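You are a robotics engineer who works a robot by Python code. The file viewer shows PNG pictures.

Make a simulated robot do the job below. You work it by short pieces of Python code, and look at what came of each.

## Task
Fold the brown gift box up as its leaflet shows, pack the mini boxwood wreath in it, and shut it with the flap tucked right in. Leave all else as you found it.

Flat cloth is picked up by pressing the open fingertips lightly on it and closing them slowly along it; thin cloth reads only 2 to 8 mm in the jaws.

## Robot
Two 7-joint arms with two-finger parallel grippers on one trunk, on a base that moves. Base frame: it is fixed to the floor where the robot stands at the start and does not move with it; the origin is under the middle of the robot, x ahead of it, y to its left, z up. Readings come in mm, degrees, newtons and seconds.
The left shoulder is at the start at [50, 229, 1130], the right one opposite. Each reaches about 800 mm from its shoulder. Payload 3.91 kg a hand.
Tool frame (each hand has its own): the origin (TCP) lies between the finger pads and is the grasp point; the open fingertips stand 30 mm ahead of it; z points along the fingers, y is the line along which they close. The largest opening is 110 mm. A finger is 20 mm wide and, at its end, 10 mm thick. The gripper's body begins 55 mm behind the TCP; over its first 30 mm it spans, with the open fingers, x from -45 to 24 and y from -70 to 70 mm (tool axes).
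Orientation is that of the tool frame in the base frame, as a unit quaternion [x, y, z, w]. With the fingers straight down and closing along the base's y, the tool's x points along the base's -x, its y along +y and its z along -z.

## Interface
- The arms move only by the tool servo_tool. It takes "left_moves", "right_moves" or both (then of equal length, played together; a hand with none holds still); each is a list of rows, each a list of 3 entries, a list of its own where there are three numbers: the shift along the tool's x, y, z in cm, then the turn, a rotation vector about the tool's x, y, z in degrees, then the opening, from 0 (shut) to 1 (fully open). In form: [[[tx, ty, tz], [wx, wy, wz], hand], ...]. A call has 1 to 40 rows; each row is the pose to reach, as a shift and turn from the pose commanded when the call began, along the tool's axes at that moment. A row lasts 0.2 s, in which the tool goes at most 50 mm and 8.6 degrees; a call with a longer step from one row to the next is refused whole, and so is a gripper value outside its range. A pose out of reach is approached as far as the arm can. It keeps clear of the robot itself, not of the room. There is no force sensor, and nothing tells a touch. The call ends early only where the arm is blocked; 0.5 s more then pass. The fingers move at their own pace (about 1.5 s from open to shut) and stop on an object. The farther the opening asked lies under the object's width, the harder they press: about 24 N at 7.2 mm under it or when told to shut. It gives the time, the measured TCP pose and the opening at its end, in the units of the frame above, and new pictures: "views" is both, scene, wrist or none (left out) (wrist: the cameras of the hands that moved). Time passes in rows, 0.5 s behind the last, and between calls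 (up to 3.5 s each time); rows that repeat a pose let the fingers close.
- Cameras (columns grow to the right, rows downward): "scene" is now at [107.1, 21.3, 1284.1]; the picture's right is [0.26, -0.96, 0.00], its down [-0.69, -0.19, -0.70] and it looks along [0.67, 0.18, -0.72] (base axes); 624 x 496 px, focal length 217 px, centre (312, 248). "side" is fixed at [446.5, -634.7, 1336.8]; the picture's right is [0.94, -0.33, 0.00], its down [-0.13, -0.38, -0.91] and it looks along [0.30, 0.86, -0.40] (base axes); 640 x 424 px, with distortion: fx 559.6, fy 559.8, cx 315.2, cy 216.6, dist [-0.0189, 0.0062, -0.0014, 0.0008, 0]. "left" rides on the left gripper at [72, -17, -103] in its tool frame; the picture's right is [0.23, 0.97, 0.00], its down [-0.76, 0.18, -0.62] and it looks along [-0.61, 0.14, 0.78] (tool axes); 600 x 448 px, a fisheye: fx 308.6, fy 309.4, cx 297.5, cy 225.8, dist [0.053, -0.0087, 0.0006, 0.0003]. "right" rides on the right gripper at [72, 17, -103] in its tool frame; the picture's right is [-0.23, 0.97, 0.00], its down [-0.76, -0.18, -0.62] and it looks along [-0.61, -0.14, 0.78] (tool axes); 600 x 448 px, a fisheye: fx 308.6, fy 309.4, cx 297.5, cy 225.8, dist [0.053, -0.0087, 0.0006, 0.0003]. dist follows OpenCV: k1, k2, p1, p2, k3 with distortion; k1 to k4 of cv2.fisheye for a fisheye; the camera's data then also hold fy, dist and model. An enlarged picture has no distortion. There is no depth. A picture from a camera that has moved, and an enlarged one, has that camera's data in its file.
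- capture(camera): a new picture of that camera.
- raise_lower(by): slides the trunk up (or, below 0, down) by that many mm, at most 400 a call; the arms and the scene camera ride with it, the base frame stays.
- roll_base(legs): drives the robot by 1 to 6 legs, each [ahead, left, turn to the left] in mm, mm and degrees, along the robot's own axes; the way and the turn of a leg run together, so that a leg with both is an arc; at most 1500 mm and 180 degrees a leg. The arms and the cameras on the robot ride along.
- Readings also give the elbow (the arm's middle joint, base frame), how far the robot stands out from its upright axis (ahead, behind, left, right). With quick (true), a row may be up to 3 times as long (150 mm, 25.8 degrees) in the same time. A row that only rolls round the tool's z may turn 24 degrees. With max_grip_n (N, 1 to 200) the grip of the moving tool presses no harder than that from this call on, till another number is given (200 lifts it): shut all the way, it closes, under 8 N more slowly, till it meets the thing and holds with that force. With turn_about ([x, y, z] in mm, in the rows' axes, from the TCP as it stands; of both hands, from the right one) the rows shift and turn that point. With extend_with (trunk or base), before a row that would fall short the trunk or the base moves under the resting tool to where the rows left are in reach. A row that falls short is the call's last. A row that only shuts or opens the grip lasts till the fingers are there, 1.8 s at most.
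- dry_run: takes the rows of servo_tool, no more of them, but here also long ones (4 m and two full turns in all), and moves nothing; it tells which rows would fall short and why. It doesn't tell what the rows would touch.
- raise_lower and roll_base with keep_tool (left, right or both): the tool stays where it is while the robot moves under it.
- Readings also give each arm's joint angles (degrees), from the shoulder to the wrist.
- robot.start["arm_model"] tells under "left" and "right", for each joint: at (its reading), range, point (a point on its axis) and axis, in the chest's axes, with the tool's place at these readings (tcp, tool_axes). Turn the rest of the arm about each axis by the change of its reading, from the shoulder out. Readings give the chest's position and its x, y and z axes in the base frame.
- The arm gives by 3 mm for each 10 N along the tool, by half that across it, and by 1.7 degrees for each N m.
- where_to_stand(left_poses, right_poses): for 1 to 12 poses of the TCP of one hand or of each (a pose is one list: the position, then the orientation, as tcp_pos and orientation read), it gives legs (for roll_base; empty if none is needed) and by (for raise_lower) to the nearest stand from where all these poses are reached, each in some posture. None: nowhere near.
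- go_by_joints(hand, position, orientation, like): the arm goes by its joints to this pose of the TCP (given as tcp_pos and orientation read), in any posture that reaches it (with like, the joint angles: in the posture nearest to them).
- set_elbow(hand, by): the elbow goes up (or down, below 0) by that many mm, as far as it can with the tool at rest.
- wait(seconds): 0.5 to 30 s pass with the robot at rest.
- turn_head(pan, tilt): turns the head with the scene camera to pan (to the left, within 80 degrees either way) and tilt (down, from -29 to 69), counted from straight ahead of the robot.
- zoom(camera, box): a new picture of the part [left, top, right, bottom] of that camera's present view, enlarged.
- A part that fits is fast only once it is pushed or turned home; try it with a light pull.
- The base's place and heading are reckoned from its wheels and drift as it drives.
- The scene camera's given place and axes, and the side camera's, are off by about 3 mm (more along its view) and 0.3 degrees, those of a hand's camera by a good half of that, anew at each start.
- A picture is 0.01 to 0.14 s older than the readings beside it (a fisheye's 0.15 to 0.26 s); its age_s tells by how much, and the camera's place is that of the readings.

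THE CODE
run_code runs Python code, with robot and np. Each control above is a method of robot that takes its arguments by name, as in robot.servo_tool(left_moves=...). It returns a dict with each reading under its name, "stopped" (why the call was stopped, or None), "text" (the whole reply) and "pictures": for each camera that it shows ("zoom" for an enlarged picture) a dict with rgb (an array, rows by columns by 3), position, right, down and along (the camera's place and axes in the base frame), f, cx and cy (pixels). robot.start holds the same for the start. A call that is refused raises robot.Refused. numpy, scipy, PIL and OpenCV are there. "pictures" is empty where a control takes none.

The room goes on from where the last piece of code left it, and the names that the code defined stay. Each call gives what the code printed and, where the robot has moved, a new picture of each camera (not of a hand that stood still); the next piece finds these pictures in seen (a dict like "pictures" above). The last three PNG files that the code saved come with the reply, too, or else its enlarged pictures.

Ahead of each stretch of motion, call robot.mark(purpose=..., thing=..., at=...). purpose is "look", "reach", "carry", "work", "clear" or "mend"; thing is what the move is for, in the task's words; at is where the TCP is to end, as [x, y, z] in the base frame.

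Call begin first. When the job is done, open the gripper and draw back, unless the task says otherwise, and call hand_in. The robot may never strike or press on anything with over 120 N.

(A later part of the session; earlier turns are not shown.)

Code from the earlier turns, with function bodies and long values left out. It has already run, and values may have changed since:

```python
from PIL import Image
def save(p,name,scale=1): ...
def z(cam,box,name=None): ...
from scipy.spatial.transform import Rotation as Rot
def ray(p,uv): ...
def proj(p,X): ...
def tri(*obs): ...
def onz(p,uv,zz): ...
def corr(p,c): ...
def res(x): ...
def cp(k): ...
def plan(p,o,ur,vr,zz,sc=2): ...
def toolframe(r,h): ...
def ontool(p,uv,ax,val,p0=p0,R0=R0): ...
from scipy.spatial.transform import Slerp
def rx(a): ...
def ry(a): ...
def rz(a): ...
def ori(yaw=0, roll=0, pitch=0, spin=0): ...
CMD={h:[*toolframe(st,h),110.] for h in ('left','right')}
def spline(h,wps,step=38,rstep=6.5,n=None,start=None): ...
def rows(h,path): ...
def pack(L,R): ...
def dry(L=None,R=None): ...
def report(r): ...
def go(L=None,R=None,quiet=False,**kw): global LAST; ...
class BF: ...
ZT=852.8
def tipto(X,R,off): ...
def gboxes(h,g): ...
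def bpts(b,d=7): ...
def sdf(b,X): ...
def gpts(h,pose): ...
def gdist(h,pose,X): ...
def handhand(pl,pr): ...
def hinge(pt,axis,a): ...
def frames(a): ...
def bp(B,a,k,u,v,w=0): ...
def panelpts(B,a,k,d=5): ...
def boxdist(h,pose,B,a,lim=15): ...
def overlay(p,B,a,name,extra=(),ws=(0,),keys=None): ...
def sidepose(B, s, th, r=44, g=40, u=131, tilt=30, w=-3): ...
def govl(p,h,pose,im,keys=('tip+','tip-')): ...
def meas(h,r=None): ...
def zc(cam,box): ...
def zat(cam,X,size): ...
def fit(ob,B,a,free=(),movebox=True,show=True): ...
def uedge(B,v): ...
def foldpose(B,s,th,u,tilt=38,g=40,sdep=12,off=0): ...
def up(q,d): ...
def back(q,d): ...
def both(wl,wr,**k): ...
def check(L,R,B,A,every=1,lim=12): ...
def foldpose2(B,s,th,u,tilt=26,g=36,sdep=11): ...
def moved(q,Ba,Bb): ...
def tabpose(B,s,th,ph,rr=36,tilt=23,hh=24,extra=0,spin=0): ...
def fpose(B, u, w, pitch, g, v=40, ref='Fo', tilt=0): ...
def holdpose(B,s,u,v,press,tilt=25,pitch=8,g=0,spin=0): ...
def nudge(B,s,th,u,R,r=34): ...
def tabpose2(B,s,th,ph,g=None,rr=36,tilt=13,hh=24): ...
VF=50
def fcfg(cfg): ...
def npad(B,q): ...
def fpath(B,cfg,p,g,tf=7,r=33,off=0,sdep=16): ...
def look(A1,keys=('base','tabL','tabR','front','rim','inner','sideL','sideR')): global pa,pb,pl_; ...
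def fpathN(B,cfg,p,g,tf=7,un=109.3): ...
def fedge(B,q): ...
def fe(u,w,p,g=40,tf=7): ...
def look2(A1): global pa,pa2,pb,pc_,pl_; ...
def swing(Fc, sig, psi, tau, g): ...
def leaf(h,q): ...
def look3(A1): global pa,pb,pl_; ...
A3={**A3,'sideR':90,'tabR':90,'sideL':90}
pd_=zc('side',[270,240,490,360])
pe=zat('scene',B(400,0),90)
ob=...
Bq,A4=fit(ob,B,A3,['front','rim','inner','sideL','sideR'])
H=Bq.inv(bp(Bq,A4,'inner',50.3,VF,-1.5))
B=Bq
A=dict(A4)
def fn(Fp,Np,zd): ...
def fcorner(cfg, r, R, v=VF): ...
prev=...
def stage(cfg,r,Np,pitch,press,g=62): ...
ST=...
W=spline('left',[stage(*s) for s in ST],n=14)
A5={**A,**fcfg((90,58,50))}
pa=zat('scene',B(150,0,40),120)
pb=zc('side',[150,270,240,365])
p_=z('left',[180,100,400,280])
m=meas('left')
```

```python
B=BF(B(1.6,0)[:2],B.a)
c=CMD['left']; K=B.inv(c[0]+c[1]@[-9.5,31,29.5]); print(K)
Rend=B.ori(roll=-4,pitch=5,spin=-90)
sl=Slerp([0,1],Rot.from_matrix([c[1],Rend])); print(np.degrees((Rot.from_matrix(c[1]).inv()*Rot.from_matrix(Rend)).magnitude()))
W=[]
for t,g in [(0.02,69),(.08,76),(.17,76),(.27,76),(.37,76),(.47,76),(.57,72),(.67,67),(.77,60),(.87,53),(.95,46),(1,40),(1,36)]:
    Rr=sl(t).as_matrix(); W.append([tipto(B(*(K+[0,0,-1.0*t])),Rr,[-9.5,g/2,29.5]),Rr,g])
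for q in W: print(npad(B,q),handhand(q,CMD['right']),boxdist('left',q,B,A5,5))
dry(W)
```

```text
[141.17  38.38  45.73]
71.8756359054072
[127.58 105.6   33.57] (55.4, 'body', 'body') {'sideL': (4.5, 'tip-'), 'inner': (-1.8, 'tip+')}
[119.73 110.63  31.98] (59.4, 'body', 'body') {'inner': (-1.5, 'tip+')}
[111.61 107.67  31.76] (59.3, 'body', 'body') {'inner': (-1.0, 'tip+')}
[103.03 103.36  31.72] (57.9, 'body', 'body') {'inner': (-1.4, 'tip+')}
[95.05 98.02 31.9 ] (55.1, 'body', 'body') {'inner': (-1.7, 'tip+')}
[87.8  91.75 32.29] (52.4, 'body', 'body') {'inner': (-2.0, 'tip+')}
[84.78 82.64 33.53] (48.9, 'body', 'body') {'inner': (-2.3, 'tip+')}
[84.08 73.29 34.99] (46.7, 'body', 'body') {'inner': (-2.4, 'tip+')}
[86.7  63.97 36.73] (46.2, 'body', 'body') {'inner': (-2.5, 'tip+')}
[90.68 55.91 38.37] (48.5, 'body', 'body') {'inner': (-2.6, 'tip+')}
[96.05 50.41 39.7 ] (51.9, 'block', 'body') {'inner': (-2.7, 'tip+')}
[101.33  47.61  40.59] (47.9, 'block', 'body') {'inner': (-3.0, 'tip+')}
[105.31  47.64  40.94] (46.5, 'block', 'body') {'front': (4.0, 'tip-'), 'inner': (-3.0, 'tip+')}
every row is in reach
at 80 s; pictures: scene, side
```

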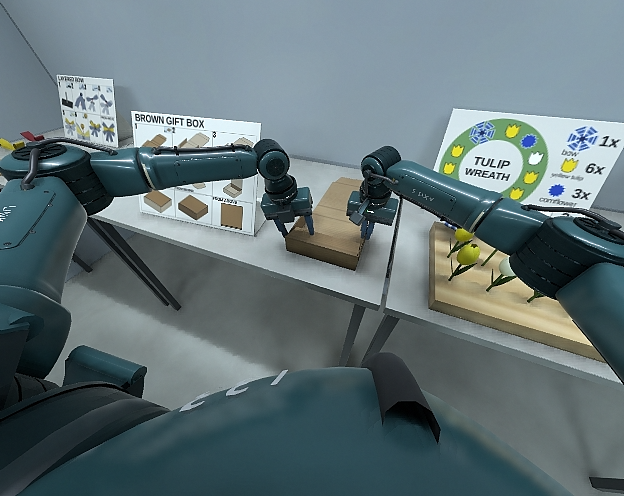

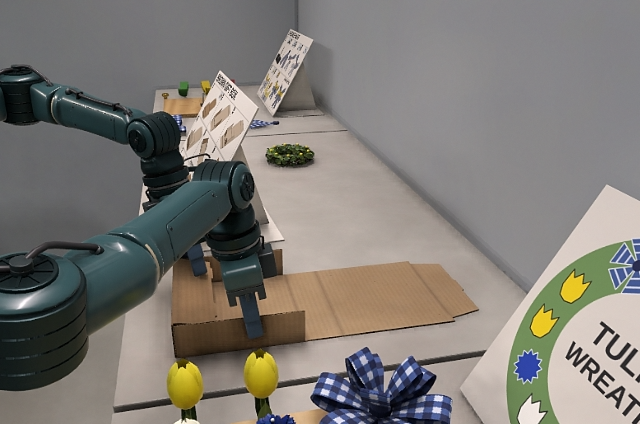

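```python
W=[]
for t,g in [(0.02,69),(.08,76),(.17,76),(.27,76),(.37,76),(.47,76),(.57,72),(.67,66),(.77,59),(.87,52),(.95,45),(1,39),(1,35)]:
    Rr=sl(t).as_matrix(); W.append([tipto(B(*(K+[2*t,0,-1.0*t])),Rr,[-9.5,g/2,29.5]),Rr,g])
robot.mark(purpose='work',thing='front wall roll-over panel',at=W[-1][0].tolist())
r=go(W)
def look4(A5):
    global pa,pb,p_
    pa=zat('scene',B(150,0,40),120); pb=zc('side',[150,270,240,365]); p_=z('left',[170,20,430,280])
    overlay(pa,B,A5,'a.png',keys=['front','inner','sideL','sideR'],ws=(-3,)); overlay(pb,B,A5,'b.png',keys=['front','inner'],ws=(-3,))
    Image.fromarray(np.clip(p_['rgb'].astype(float)*1.4,0,255).astype(np.uint8)).save('c.png')
    m=meas('left'); print('F',fedge(B,m),'N',npad(B,m),'cmd F',fedge(B,CMD['left']))
look4({**A,**fcfg((90,60,52))})
```

```text
left pos [500.5 157.5 925.6] err [0.41 1.64 0.93] rot err [ 0.04 -0.09 -0.23] gap 36.8 q [94.6, 39.0, -98.6, 95.6, 91.6, -77.8, -39.6] elbow [300.8, 410.4, 1143.0]
right pos [578.1   0.9 906.3] err [ 1.99 -1.07  2.29] rot err [-0.13  0.08 -0.03] gap 2.3 q [82.5, 3.2, -83.1, 57.7, -106.7, 87.6, -119.8] elbow [360.3, -225.9, 1090.7]
t 83.2 stopped None chest [-0.7, -1.2, 1126.9]
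F [144.35  49.48  45.11] N [107.69  49.41  41.86] cmd F [143.17  47.86  44.07]
at 83 s; pictures: scene, left, side, a.png, b.png, c.png
```

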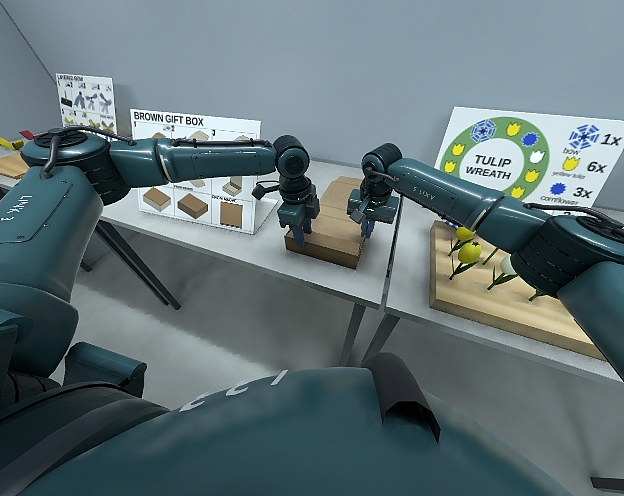

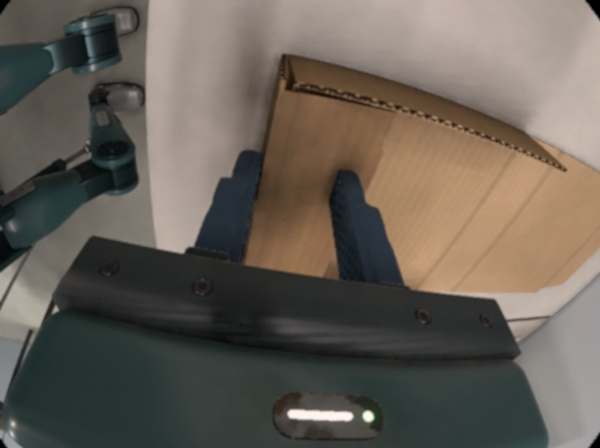

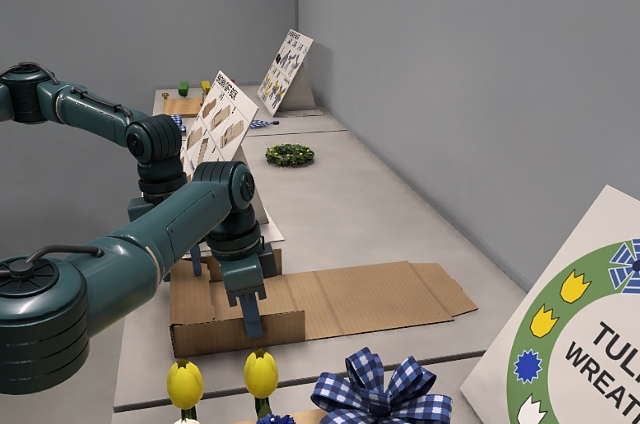

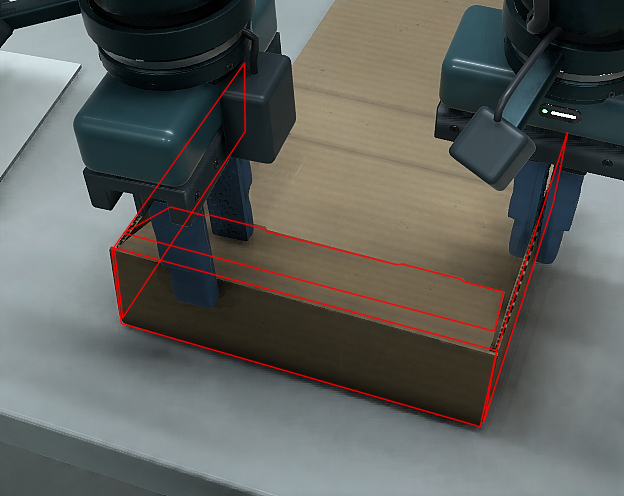

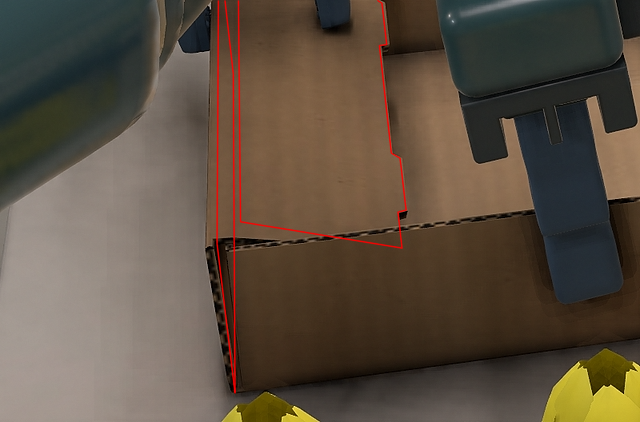

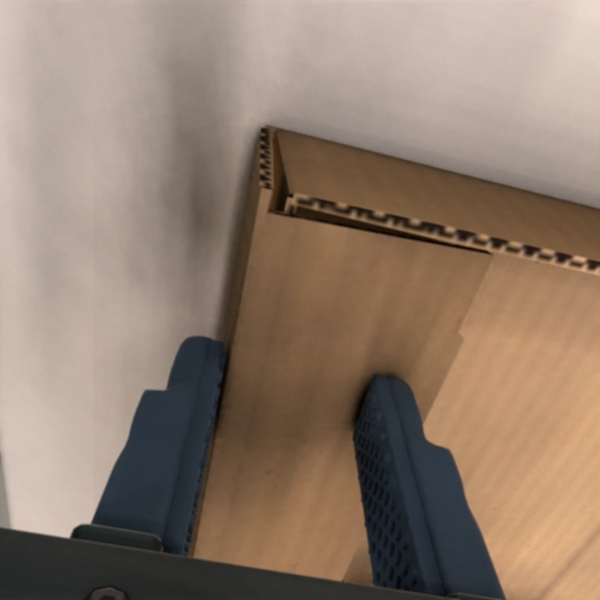

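```python
def sq(uF,w,p,dg=2,uN=109.6):
    g=(uF-uN)/np.cos(np.radians(p)); q=fpose(B,(uF+uN)/2,w-(uF-uN)/2*np.tan(np.radians(p)),p,max(g-dg,0),v=48,ref='C',tilt=4); return q
W=[sq(143,41,2.5,dg=2),sq(141.5,36.5,0,dg=4),sq(138,30.5,0,dg=4),sq(134.5,26.5,0,dg=4),sq(130,23,0,dg=4),sq(125.5,20.5,0,dg=4),sq(121.5,19,0,dg=4),sq(118.6,18.5,0,dg=5)]
print([round(q[2],1) for q in W])
robot.mark(purpose='work',thing='front wall roll-over panel',at=W[-1][0].tolist())
r=go(W)
look4({**A,**fcfg((90,90,90))})
```

```text
[np.float64(31.4), np.float64(27.9), np.float64(24.4), np.float64(20.9), np.float64(16.4), np.float64(11.9), np.float64(7.9), np.float64(4.0)]
left pos [495.7 156.8 913.6] err [ 4.61 -0.25 12.87] rot err [-0.15 -1.68 -0.4 ] gap 16.4 q [92.3, 38.0, -98.7, 93.4, 92.9, -78.6, -41.3] elbow [308.0, 403.3, 1144.4]
right pos [577.2   0.1 905.3] err [ 1.09 -1.87  1.29] rot err [-0.25 -0.14 -0.15] gap 2.3 q [82.0, 3.1, -83.5, 57.5, -107.2, 87.0, -119.5] elbow [357.3, -223.9, 1094.6]
t 85.2 stopped None chest [-0.7, -0.3, 1134.0]
F [127.75  48.18  31.62] N [111.36  48.3   31.14] cmd F [116.1  48.   18.5]
at 85 s; pictures: scene, left, side, a.png, b.png, c.png
```

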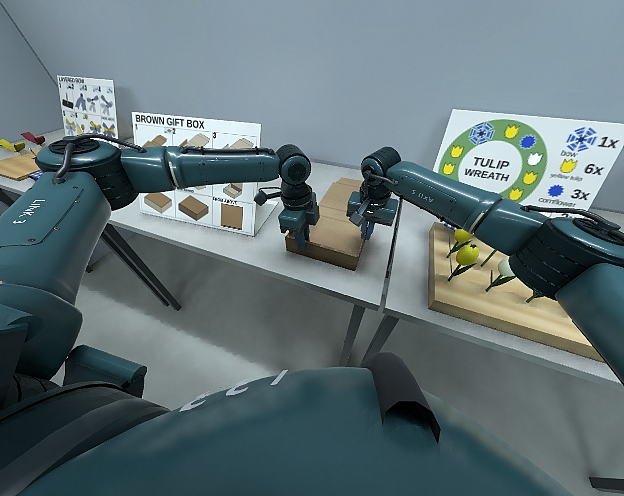

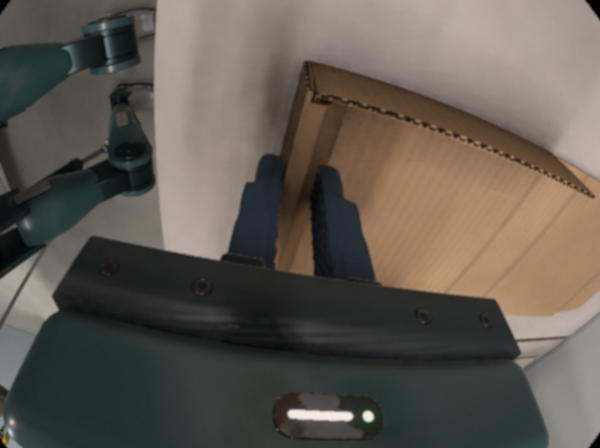

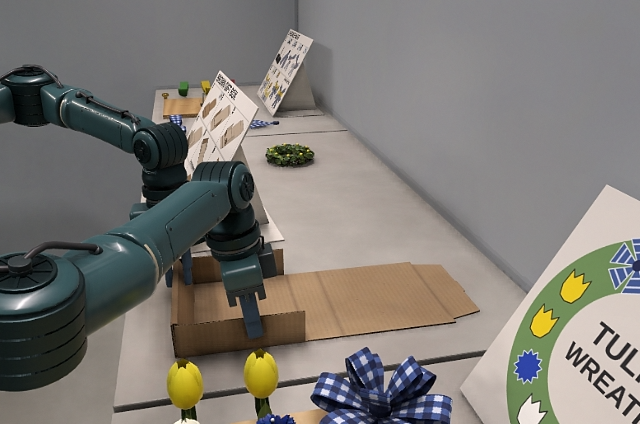

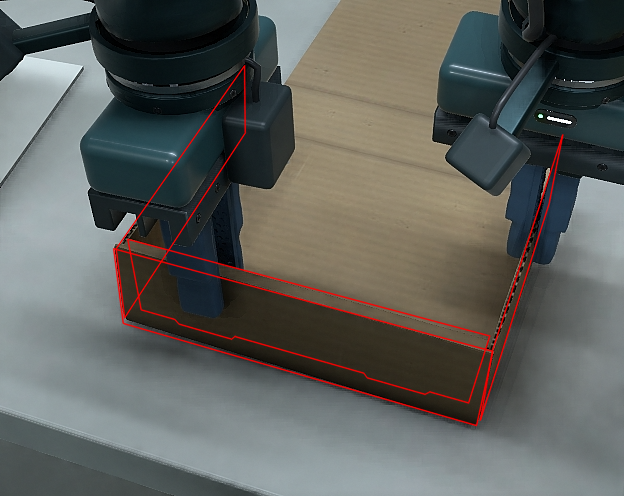

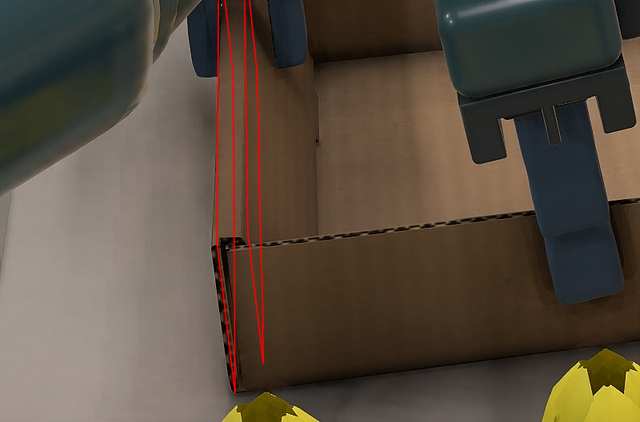

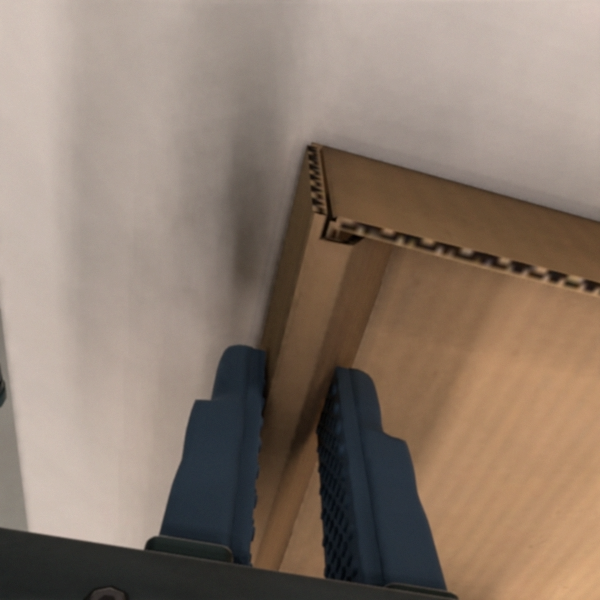

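```python
pb=zc('side',[165,290,215,345]); save(pb,'a.png')
pr=robot.capture(camera='right')['pictures']['right']; save(pr,'b.png')
p_=z('left',[270,50,370,150]); Image.fromarray(np.clip(p_['rgb'].astype(float)*1.6,0,255).astype(np.uint8)).save('c.png')
```

```text
at 85 s; pictures: a.png, b.png, c.png
```

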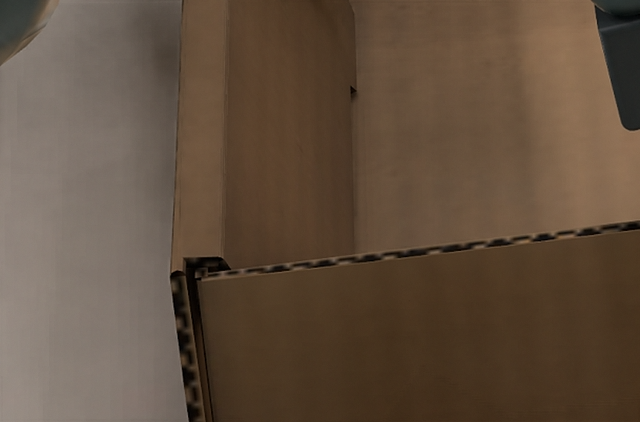

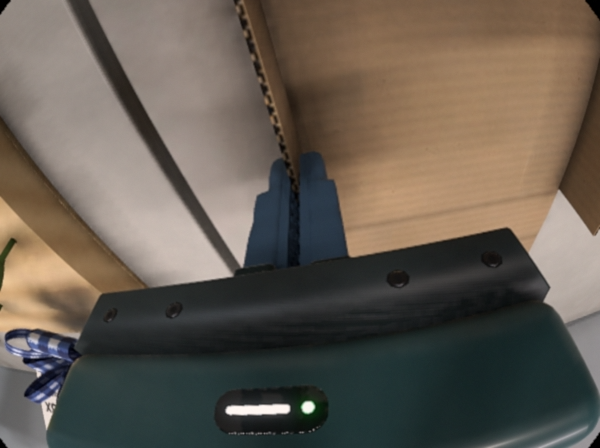

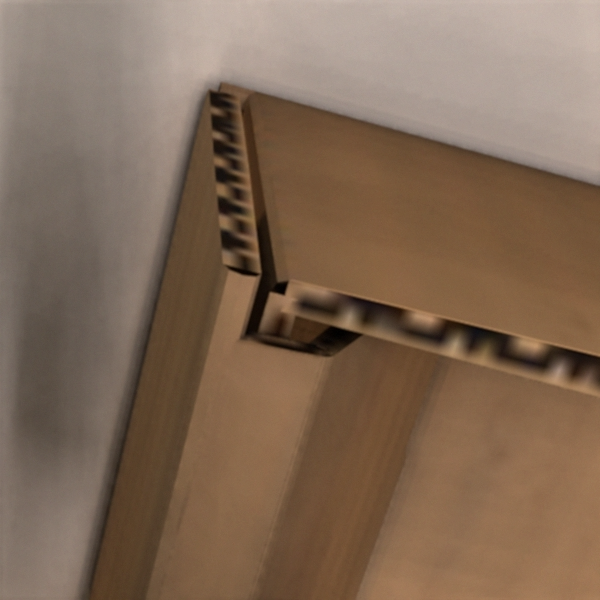

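```python
print('tab tip on floor?',B.inv(onz(pb,(356,90),ZT)))
def onv(p,uv,v):
    o,d=ray(p,uv); o=B.inv(o); d=B.R.T@d; return o+d*(v-o[1])/d[1]
for uv,v in [((356,90),-68),((350,97),-70.3),((224,258),-93.5),((185,258),-93.5),((171,275),-97),((200,280),-98)]: print(uv,onv(pb,uv,v))
for uv,v in [((328,357),93.5),((245,338),93.5),((224,268),97),((258,275),97),((290,282),98)]: print(uv,onv(p_,uv,v))
print('edge line at floor',[B.inv(onz(p_,uv,ZT+2)) for uv in [(443,365),(360,598)]])
```

```text
tab tip on floor? [139.3   39.07   0.  ]
(356, 90) [141.21 -68.    66.19]
(350, 97) [140.09 -70.3   66.31]
(224, 258) [116.63 -93.5   51.27]
(185, 258) [110.13 -93.5   52.27]
(171, 275) [107.71 -97.    51.5 ]
(200, 280) [112.48 -98.    50.41]
(328, 357) [119.74  93.5   55.04]
(245, 338) [114.04  93.5   55.02]
(224, 268) [111.79  97.    53.48]
(258, 275) [114.09  97.    53.29]
(290, 282) [115.75  98.    56.46]
edge line at floor [array([141.5 ,  76.99,   2.  ]), array([141.13,  50.27,   2.  ])]
at 85 s; pictures: none, as the robot has not moved
```

```python
c=CMD['left']
W=[[c[0]+[0,0,dz],c[1],0] for dz in (4,8,12,15,15)]
robot.mark(purpose='work',thing='front wall roll-over panel',at=W[-1][0].tolist())
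r=go(W)
def look5():
    global pa,pb,p_
    pb=zc('side',[155,255,235,360]); save(pb,'a.png')
    p_=z('left',[230,40,430,240]); Image.fromarray(np.clip(p_['rgb'].astype(float)*1.5,0,255).astype(np.uint8)).save('b.png')
    m=meas('left'); print('F',fedge(B,m),'N',npad(B,m),'cmd F',fedge(B,CMD['left']))
look5()
```

```text
left pos [493.2 156.8 915.2] err [ 2.11 -0.25 -0.53] rot err [ 0.39 -0.71  0.14] gap 16.1 q [92.5, 37.8, -98.6, 93.7, 93.4, -79.7, -40.4] elbow [306.5, 401.3, 1142.4]
right pos [576.4   1.6 907.5] err [ 0.29 -0.37  3.49] rot err [-0.02  0.3   0.32] gap 2.3 q [82.0, 3.0, -83.3, 57.4, -106.7, 87.2, -120.1] elbow [357.1, -224.4, 1092.4]
t 86.6 stopped None chest [-0.9, -1.8, 1133.9]
F [124.62  48.23  33.05] N [108.52  48.19  32.86] cmd F [114.1  48.   33.5]
at 87 s; pictures: scene, left, side, a.png, b.png
```

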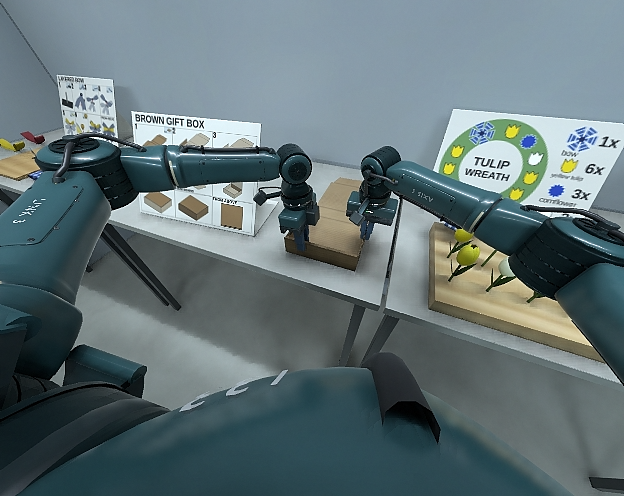

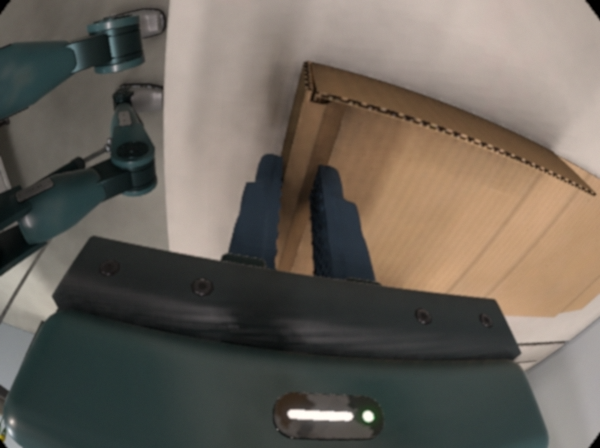

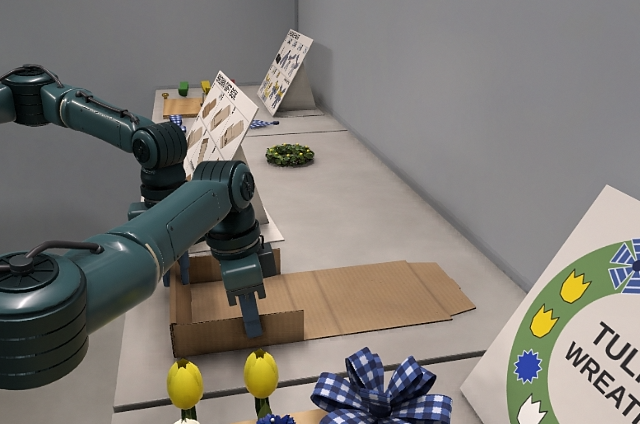

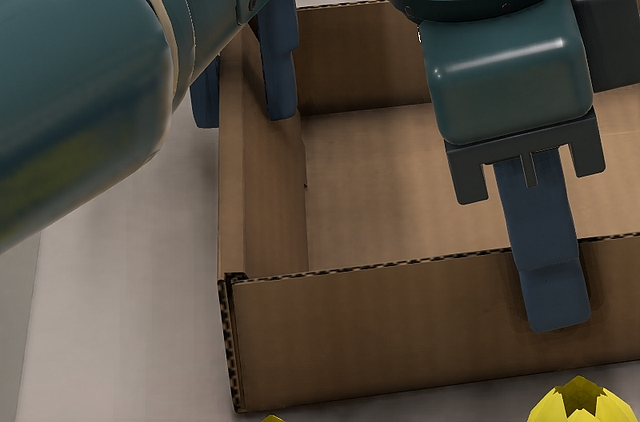

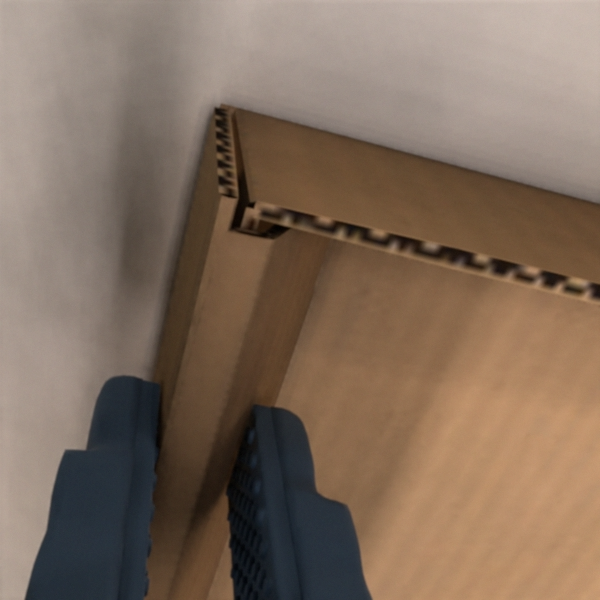

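```python
B=BF(B(-2,0)[:2],B.a)
def sq2(uF,w,uN=107.5): return fpose(B,(uF+uN)/2,w,0,uF-uN,v=48,ref='C',tilt=2)
W=[sq2(128,33),sq2(136,31),sq2(143,27),sq2(148,21),sq2(146,14),sq2(142.5,8),sq2(139,3.5),sq2(139,3.5)]
robot.mark(purpose='mend',thing='front wall roll-over panel',at=W[-1][0].tolist())
r=go(W); look5()
```

```text
left pos [498.4 156.5 888.2] err [0.3  1.21 2.42] rot err [-0.05 -0.34  0.12] gap 32.0 q [91.2, 35.5, -101.3, 91.0, 91.9, -77.7, -40.7] elbow [315.3, 390.9, 1131.5]
right pos [576.5   1.7 907. ] err [ 0.39 -0.27  2.99] rot err [-0.04  0.08  0.32] gap 2.3 q [82.1, 3.2, -83.3, 57.8, -106.9, 87.1, -119.8] elbow [357.4, -227.6, 1094.0]
t 88.3 stopped None chest [0.6, 0.3, 1130.2]
F [139.61  49.26   6.02] N [107.61  49.2    5.82] cmd F [139.   48.    3.5]
at 88 s; pictures: scene, left, side, a.png, b.png
```

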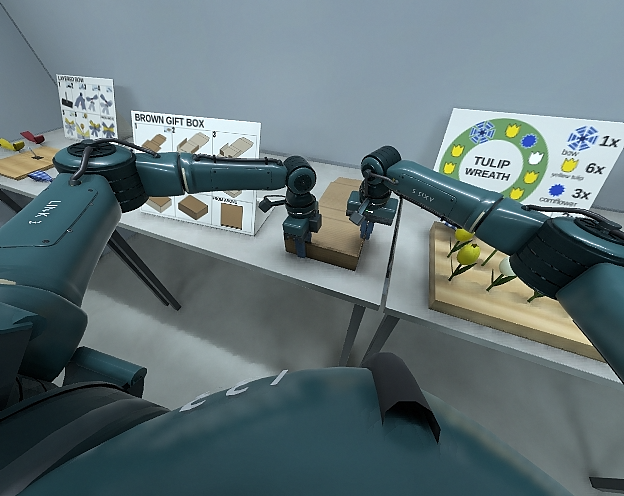

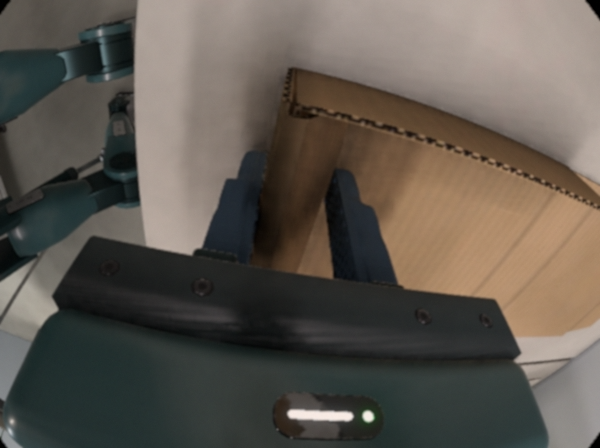

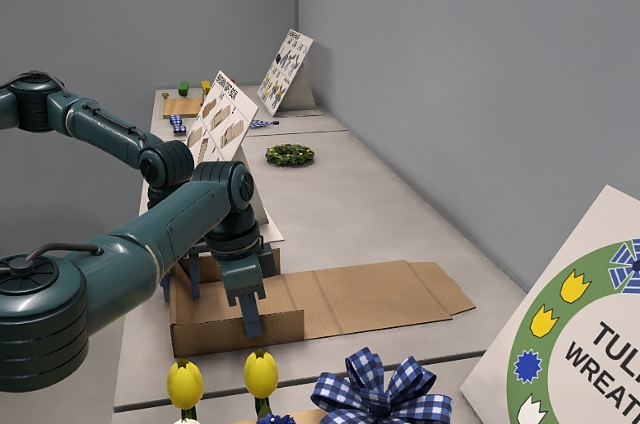

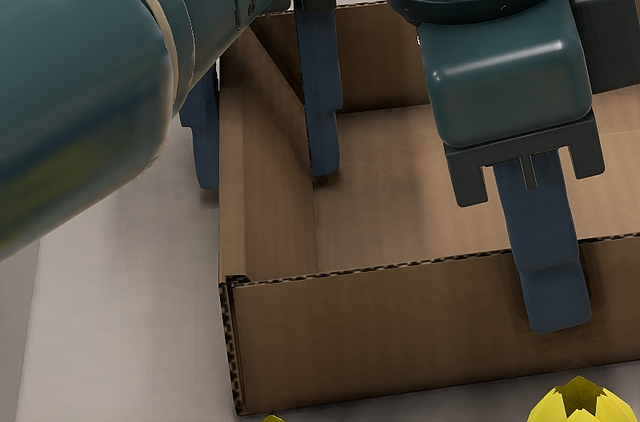

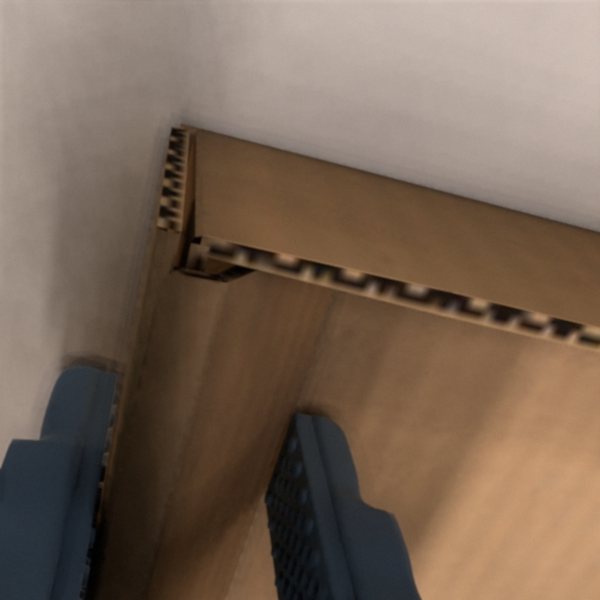

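```python
def sq3(uc,w,g): return fpose(B,uc,w,0,g,v=48,ref='C',tilt=2)
W=[sq3(121.5,5.5,24),sq3(119,6.5,16),sq3(116.5,7,8),sq3(114.5,7,0),sq3(113.7,7,0),sq3(113.7,7,0),sq3(113.7,7,0)]
robot.mark(purpose='work',thing='front wall roll-over panel',at=W[-1][0].tolist())
r=go(W); look5()
```

```text
left pos [488.2 157.3 889.9] err [-0.4   1.02  0.62] rot err [ 0.03 -0.43  0.12] gap 9.2 q [91.4, 37.0, -101.2, 94.1, 91.2, -77.8, -39.1] elbow [309.6, 400.7, 1135.7]
right pos [576.8   1.5 905.3] err [ 0.69 -0.47  1.29] rot err [ 0.07 -0.04  0.33] gap 2.3 q [82.1, 3.2, -83.3, 58.0, -106.9, 87.0, -119.7] elbow [360.1, -228.8, 1090.9]
t 90.4 stopped None chest [0.6, 0.4, 1130.3]
F [118.02  49.02   7.65] N [108.82  49.     7.58] cmd F [113.7  48.    7. ]
at 90 s; pictures: scene, left, side, a.png, b.png
```

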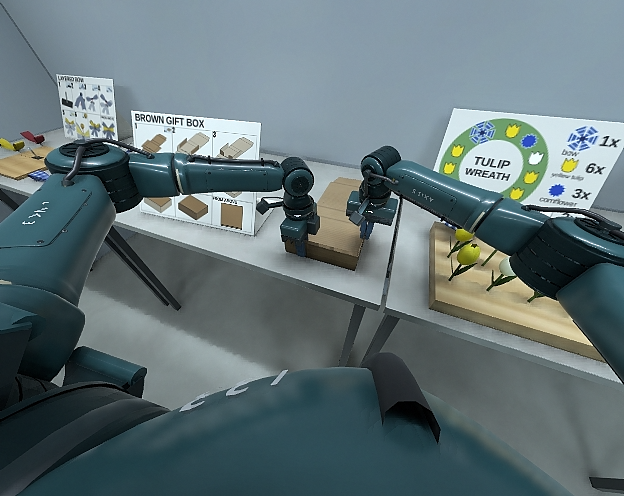

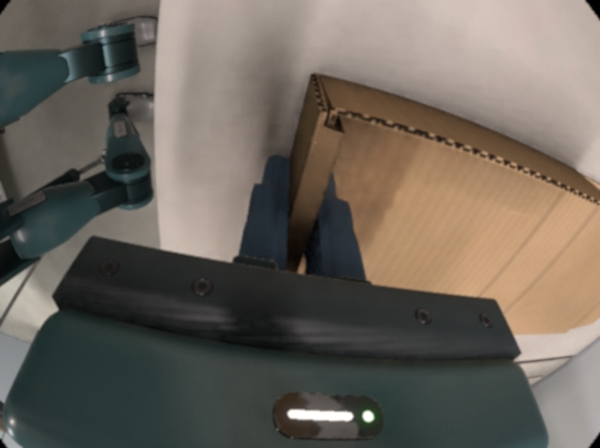

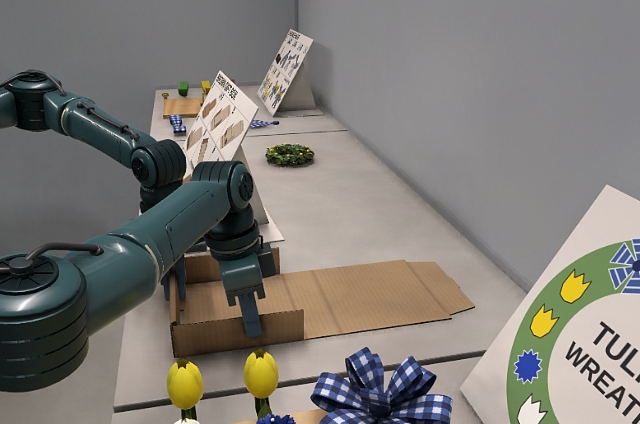

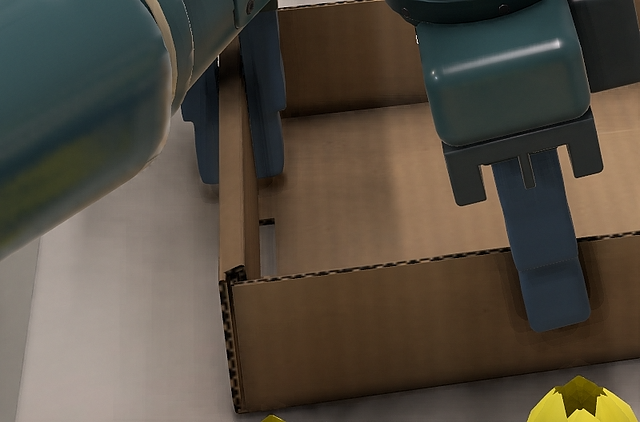

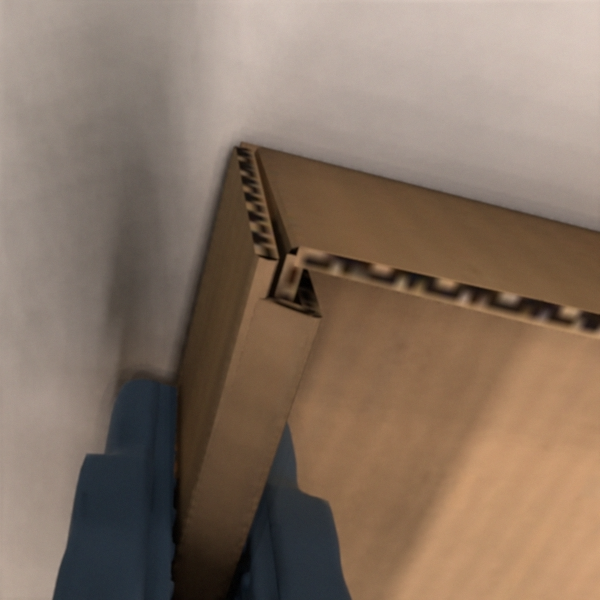

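```python
pb=zc('side',[163,295,208,345]); save(pb,'a.png')
p_=z('left',[285,60,375,150]); Image.fromarray(np.clip(p_['rgb'].astype(float)*1.6,0,255).astype(np.uint8)).save('b.png')
pa=zat('scene',B(115,-60,40),50); save(pa,'c.png')
```

```text
at 90 s; pictures: a.png, b.png, c.png
```

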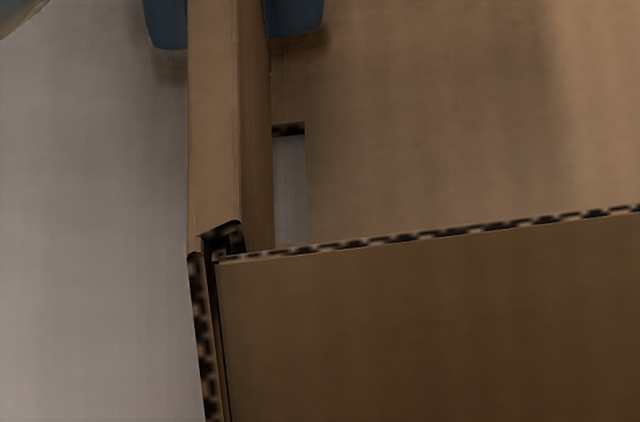

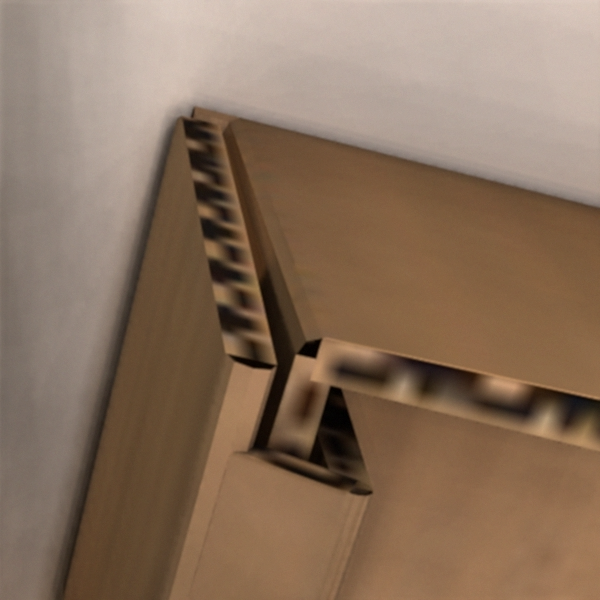

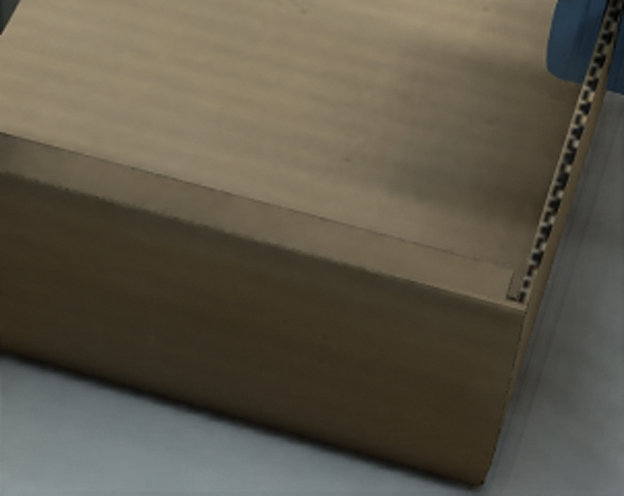

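```python
c=CMD['right']; o=[c[0],c[1],16]
Rr=B.ori(roll=11)
def rimpose(w,u=116,v=-68): return [tipto(B(u,v,w),Rr,[0,-7,29.3]),Rr,0]
R=[o]+spline('right',[[back(o,38)[0],c[1],14],[B(160,-80,102),B.ori(roll=6,pitch=4),0],rimpose(72),rimpose(61)],start=o,step=26)
A=dict(A,front=90,rim=65,inner=115,sideR=89,sideL=88)
check(None,R+[rimpose(44)],B,A); dry(None,R)
robot.mark(purpose='reach',thing='rim of the front wall',at=rimpose(55)[0].tolist())
r=go(None,R,quiet=True)
R=[rimpose(w) for w in (57,53,49,45,43,43)]
robot.mark(purpose='work',thing='rim of the front wall',at=R[-1][0].tolist())
r=go([CMD['left']]*len(R),None,quiet=True,max_grip_n=13) if False else None
r=go(None,R)
pb=zc('side',[163,295,208,345]); save(pb,'a.png')
p_=z('left',[285,60,375,150]); Image.fromarray(np.clip(p_['rgb'].astype(float)*1.6,0,255).astype(np.uint8)).save('b.png')
```

```text
0 (35.4, 'wrist', 'body') L  R {'sideR': (4.4, 'fin-')}
1 (35.6, 'wrist', 'body') L  R {'sideR': (4.3, 'tip-')}
2 (35.2, 'wrist', 'body') L  R {'sideR': (4.4, 'tip-')}
3 (34.0, 'wrist', 'body') L  R {}
4 (28.8, 'wrist', 'body') L  R {}
5 (24.9, 'wrist', 'body') L  R {}
6 (20.5, 'wrist', 'body') L  R {}
7 (20.7, 'wrist', 'body') L  R {}
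8 (20.4, 'wrist', 'body') L  R {'tabR': (10.9, 'tip-'), 'front': (7.4, 'tip-'), 'rim': (3.8, 'tip-'), 'inner': (5.1, 'tip-')}
9 (19.8, 'wrist', 'body') L  R {'tabR': (-4.7, 'tip-'), 'front': (-4.7, 'tip+'), 'rim': (-4.6, 'tip-'), 'inner': (-4.3, 'tip-')}
every row is in reach
left pos [488.7 156.6 889.2] err [ 0.1   0.32 -0.08] rot err [ 0.05 -0.1   0.28] gap 8.7 q [91.1, 36.9, -101.1, 93.5, 91.6, -78.0, -39.5] elbow [309.6, 398.8, 1133.7]
right pos [477.5  41.  938.2] err [-1.39  0.09 12.3 ] rot err [ 0.24 -0.37  0.04] gap 0.2 q [79.4, 10.6, -77.2, 82.5, -99.3, 88.2, -104.3] elbow [352.7, -265.6, 1080.6]
t 94.2 stopped None chest [-0.5, 0.3, 1132.2]
at 94 s; pictures: scene, right, side, a.png, b.png
```

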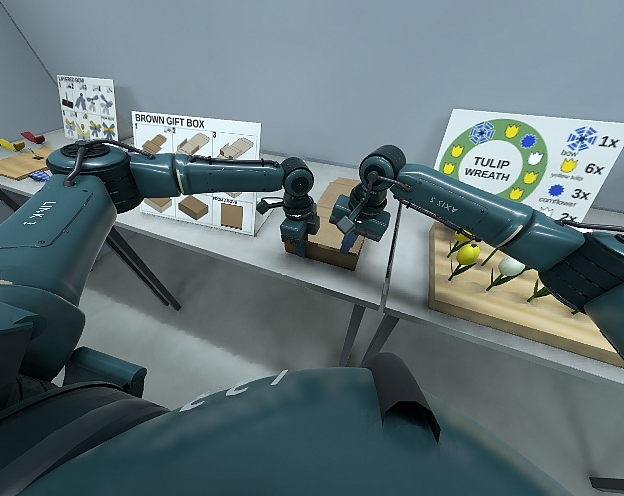

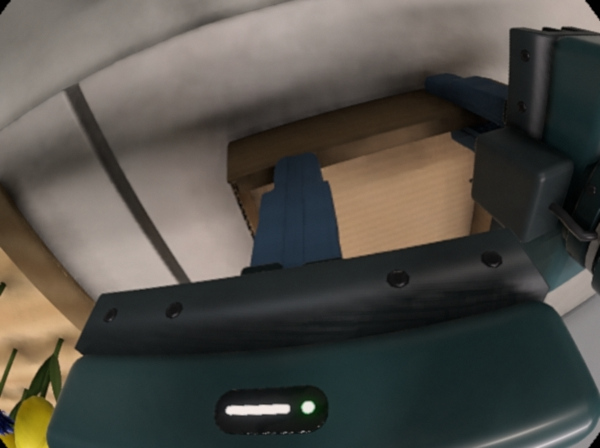

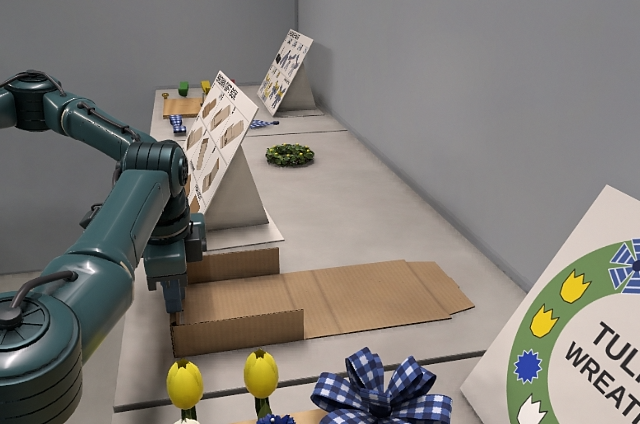

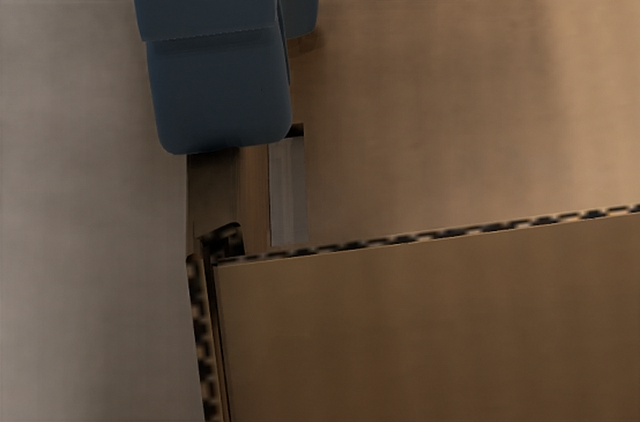

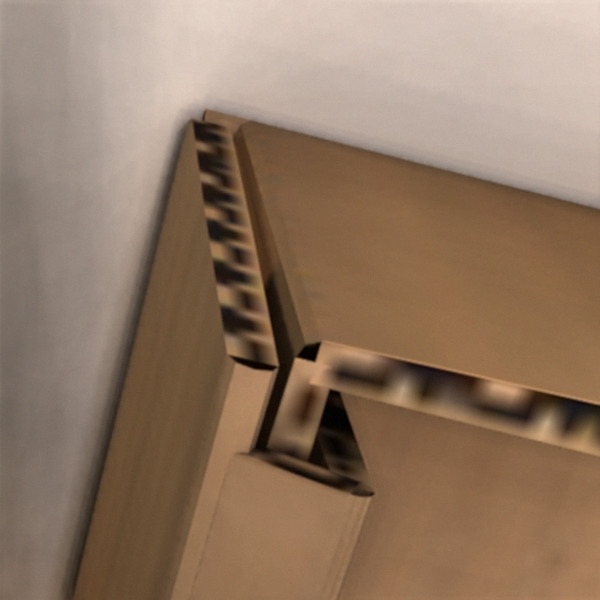

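```python
r=go([CMD['left']]*3,None,max_grip_n=8)
pb=zc('side',[163,295,208,345]); save(pb,'a.png')
p_=z('left',[285,60,375,150]); Image.fromarray(np.clip(p_['rgb'].astype(float)*1.6,0,255).astype(np.uint8)).save('b.png')
```

```text
left pos [487.2 157.6 888.4] err [-1.4   1.32 -0.88] rot err [ 0.21 -0.11  0.11] gap 9.4 q [91.1, 36.9, -101.1, 93.6, 91.6, -78.0, -39.4] elbow [309.6, 398.8, 1133.7]
right pos [478.5  41.7 935.7] err [-0.39  0.79  9.8 ] rot err [ 0.24 -0.37  0.04] gap 0.2 q [79.3, 10.6, -77.3, 82.4, -99.4, 88.1, -104.3] elbow [357.1, -264.9, 1080.1]
t 94.9 stopped None chest [-0.5, 0.3, 1132.0]
at 95 s; pictures: scene, side, a.png, b.png
```

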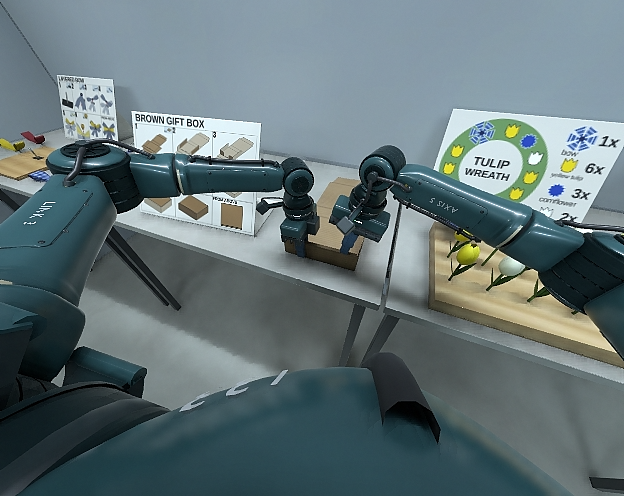

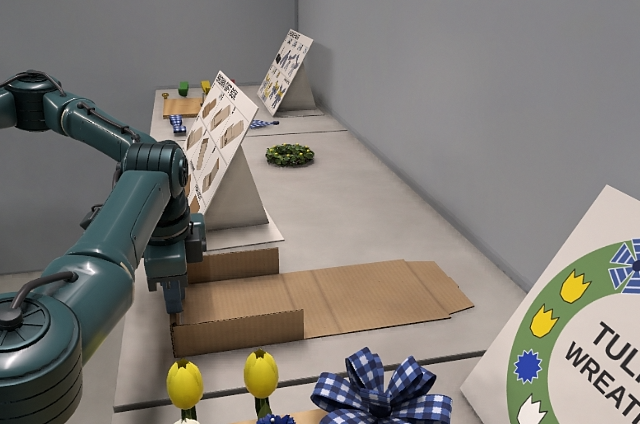

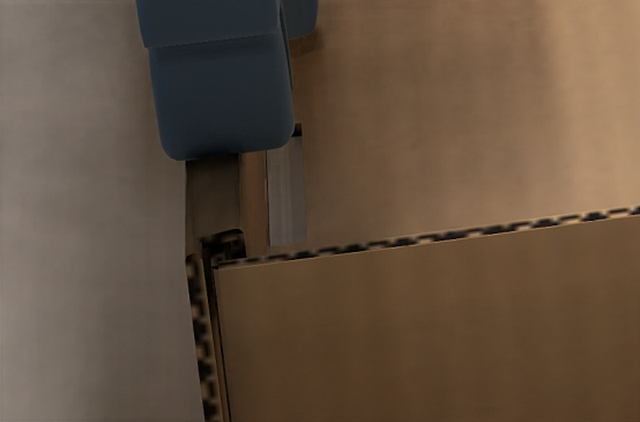

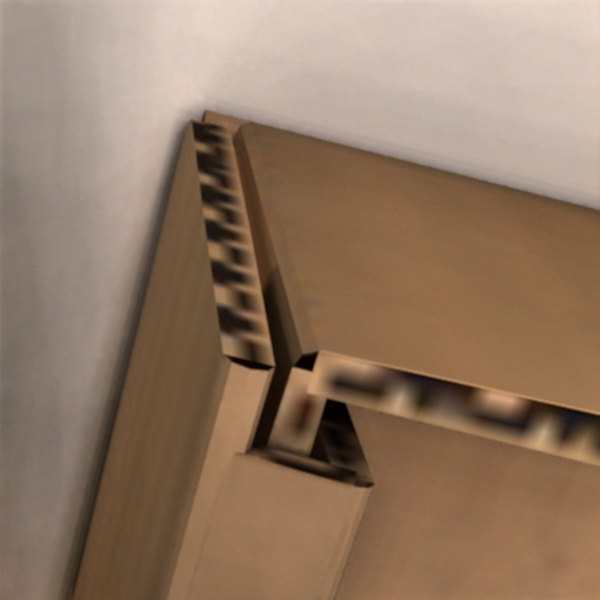

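```python
R=[rimpose(w) for w in (40,37,36,36)]
r=go(None,R)
pb=zc('side',[163,295,208,345]); save(pb,'a.png')
p_=z('left',[285,60,375,150]); Image.fromarray(np.clip(p_['rgb'].astype(float)*1.6,0,255).astype(np.uint8)).save('b.png')
```

```text
left pos [487.4 157.6 888.4] err [-1.2   1.32 -0.88] rot err [ 0.13 -0.03  0.11] gap 9.4 q [91.0, 36.7, -101.1, 93.2, 91.7, -78.1, -39.7] elbow [309.6, 398.8, 1133.7]
right pos [478.9  41.6 935.2] err [ 0.01  0.69 16.3 ] rot err [ 0.36 -0.27  0.17] gap 0.2 q [79.3, 10.5, -77.3, 82.1, -99.4, 87.9, -104.6] elbow [357.1, -264.9, 1080.1]
t 95.8 stopped None chest [-2.1, -0.6, 1132.0]
at 96 s; pictures: scene, side, a.png, b.png
```

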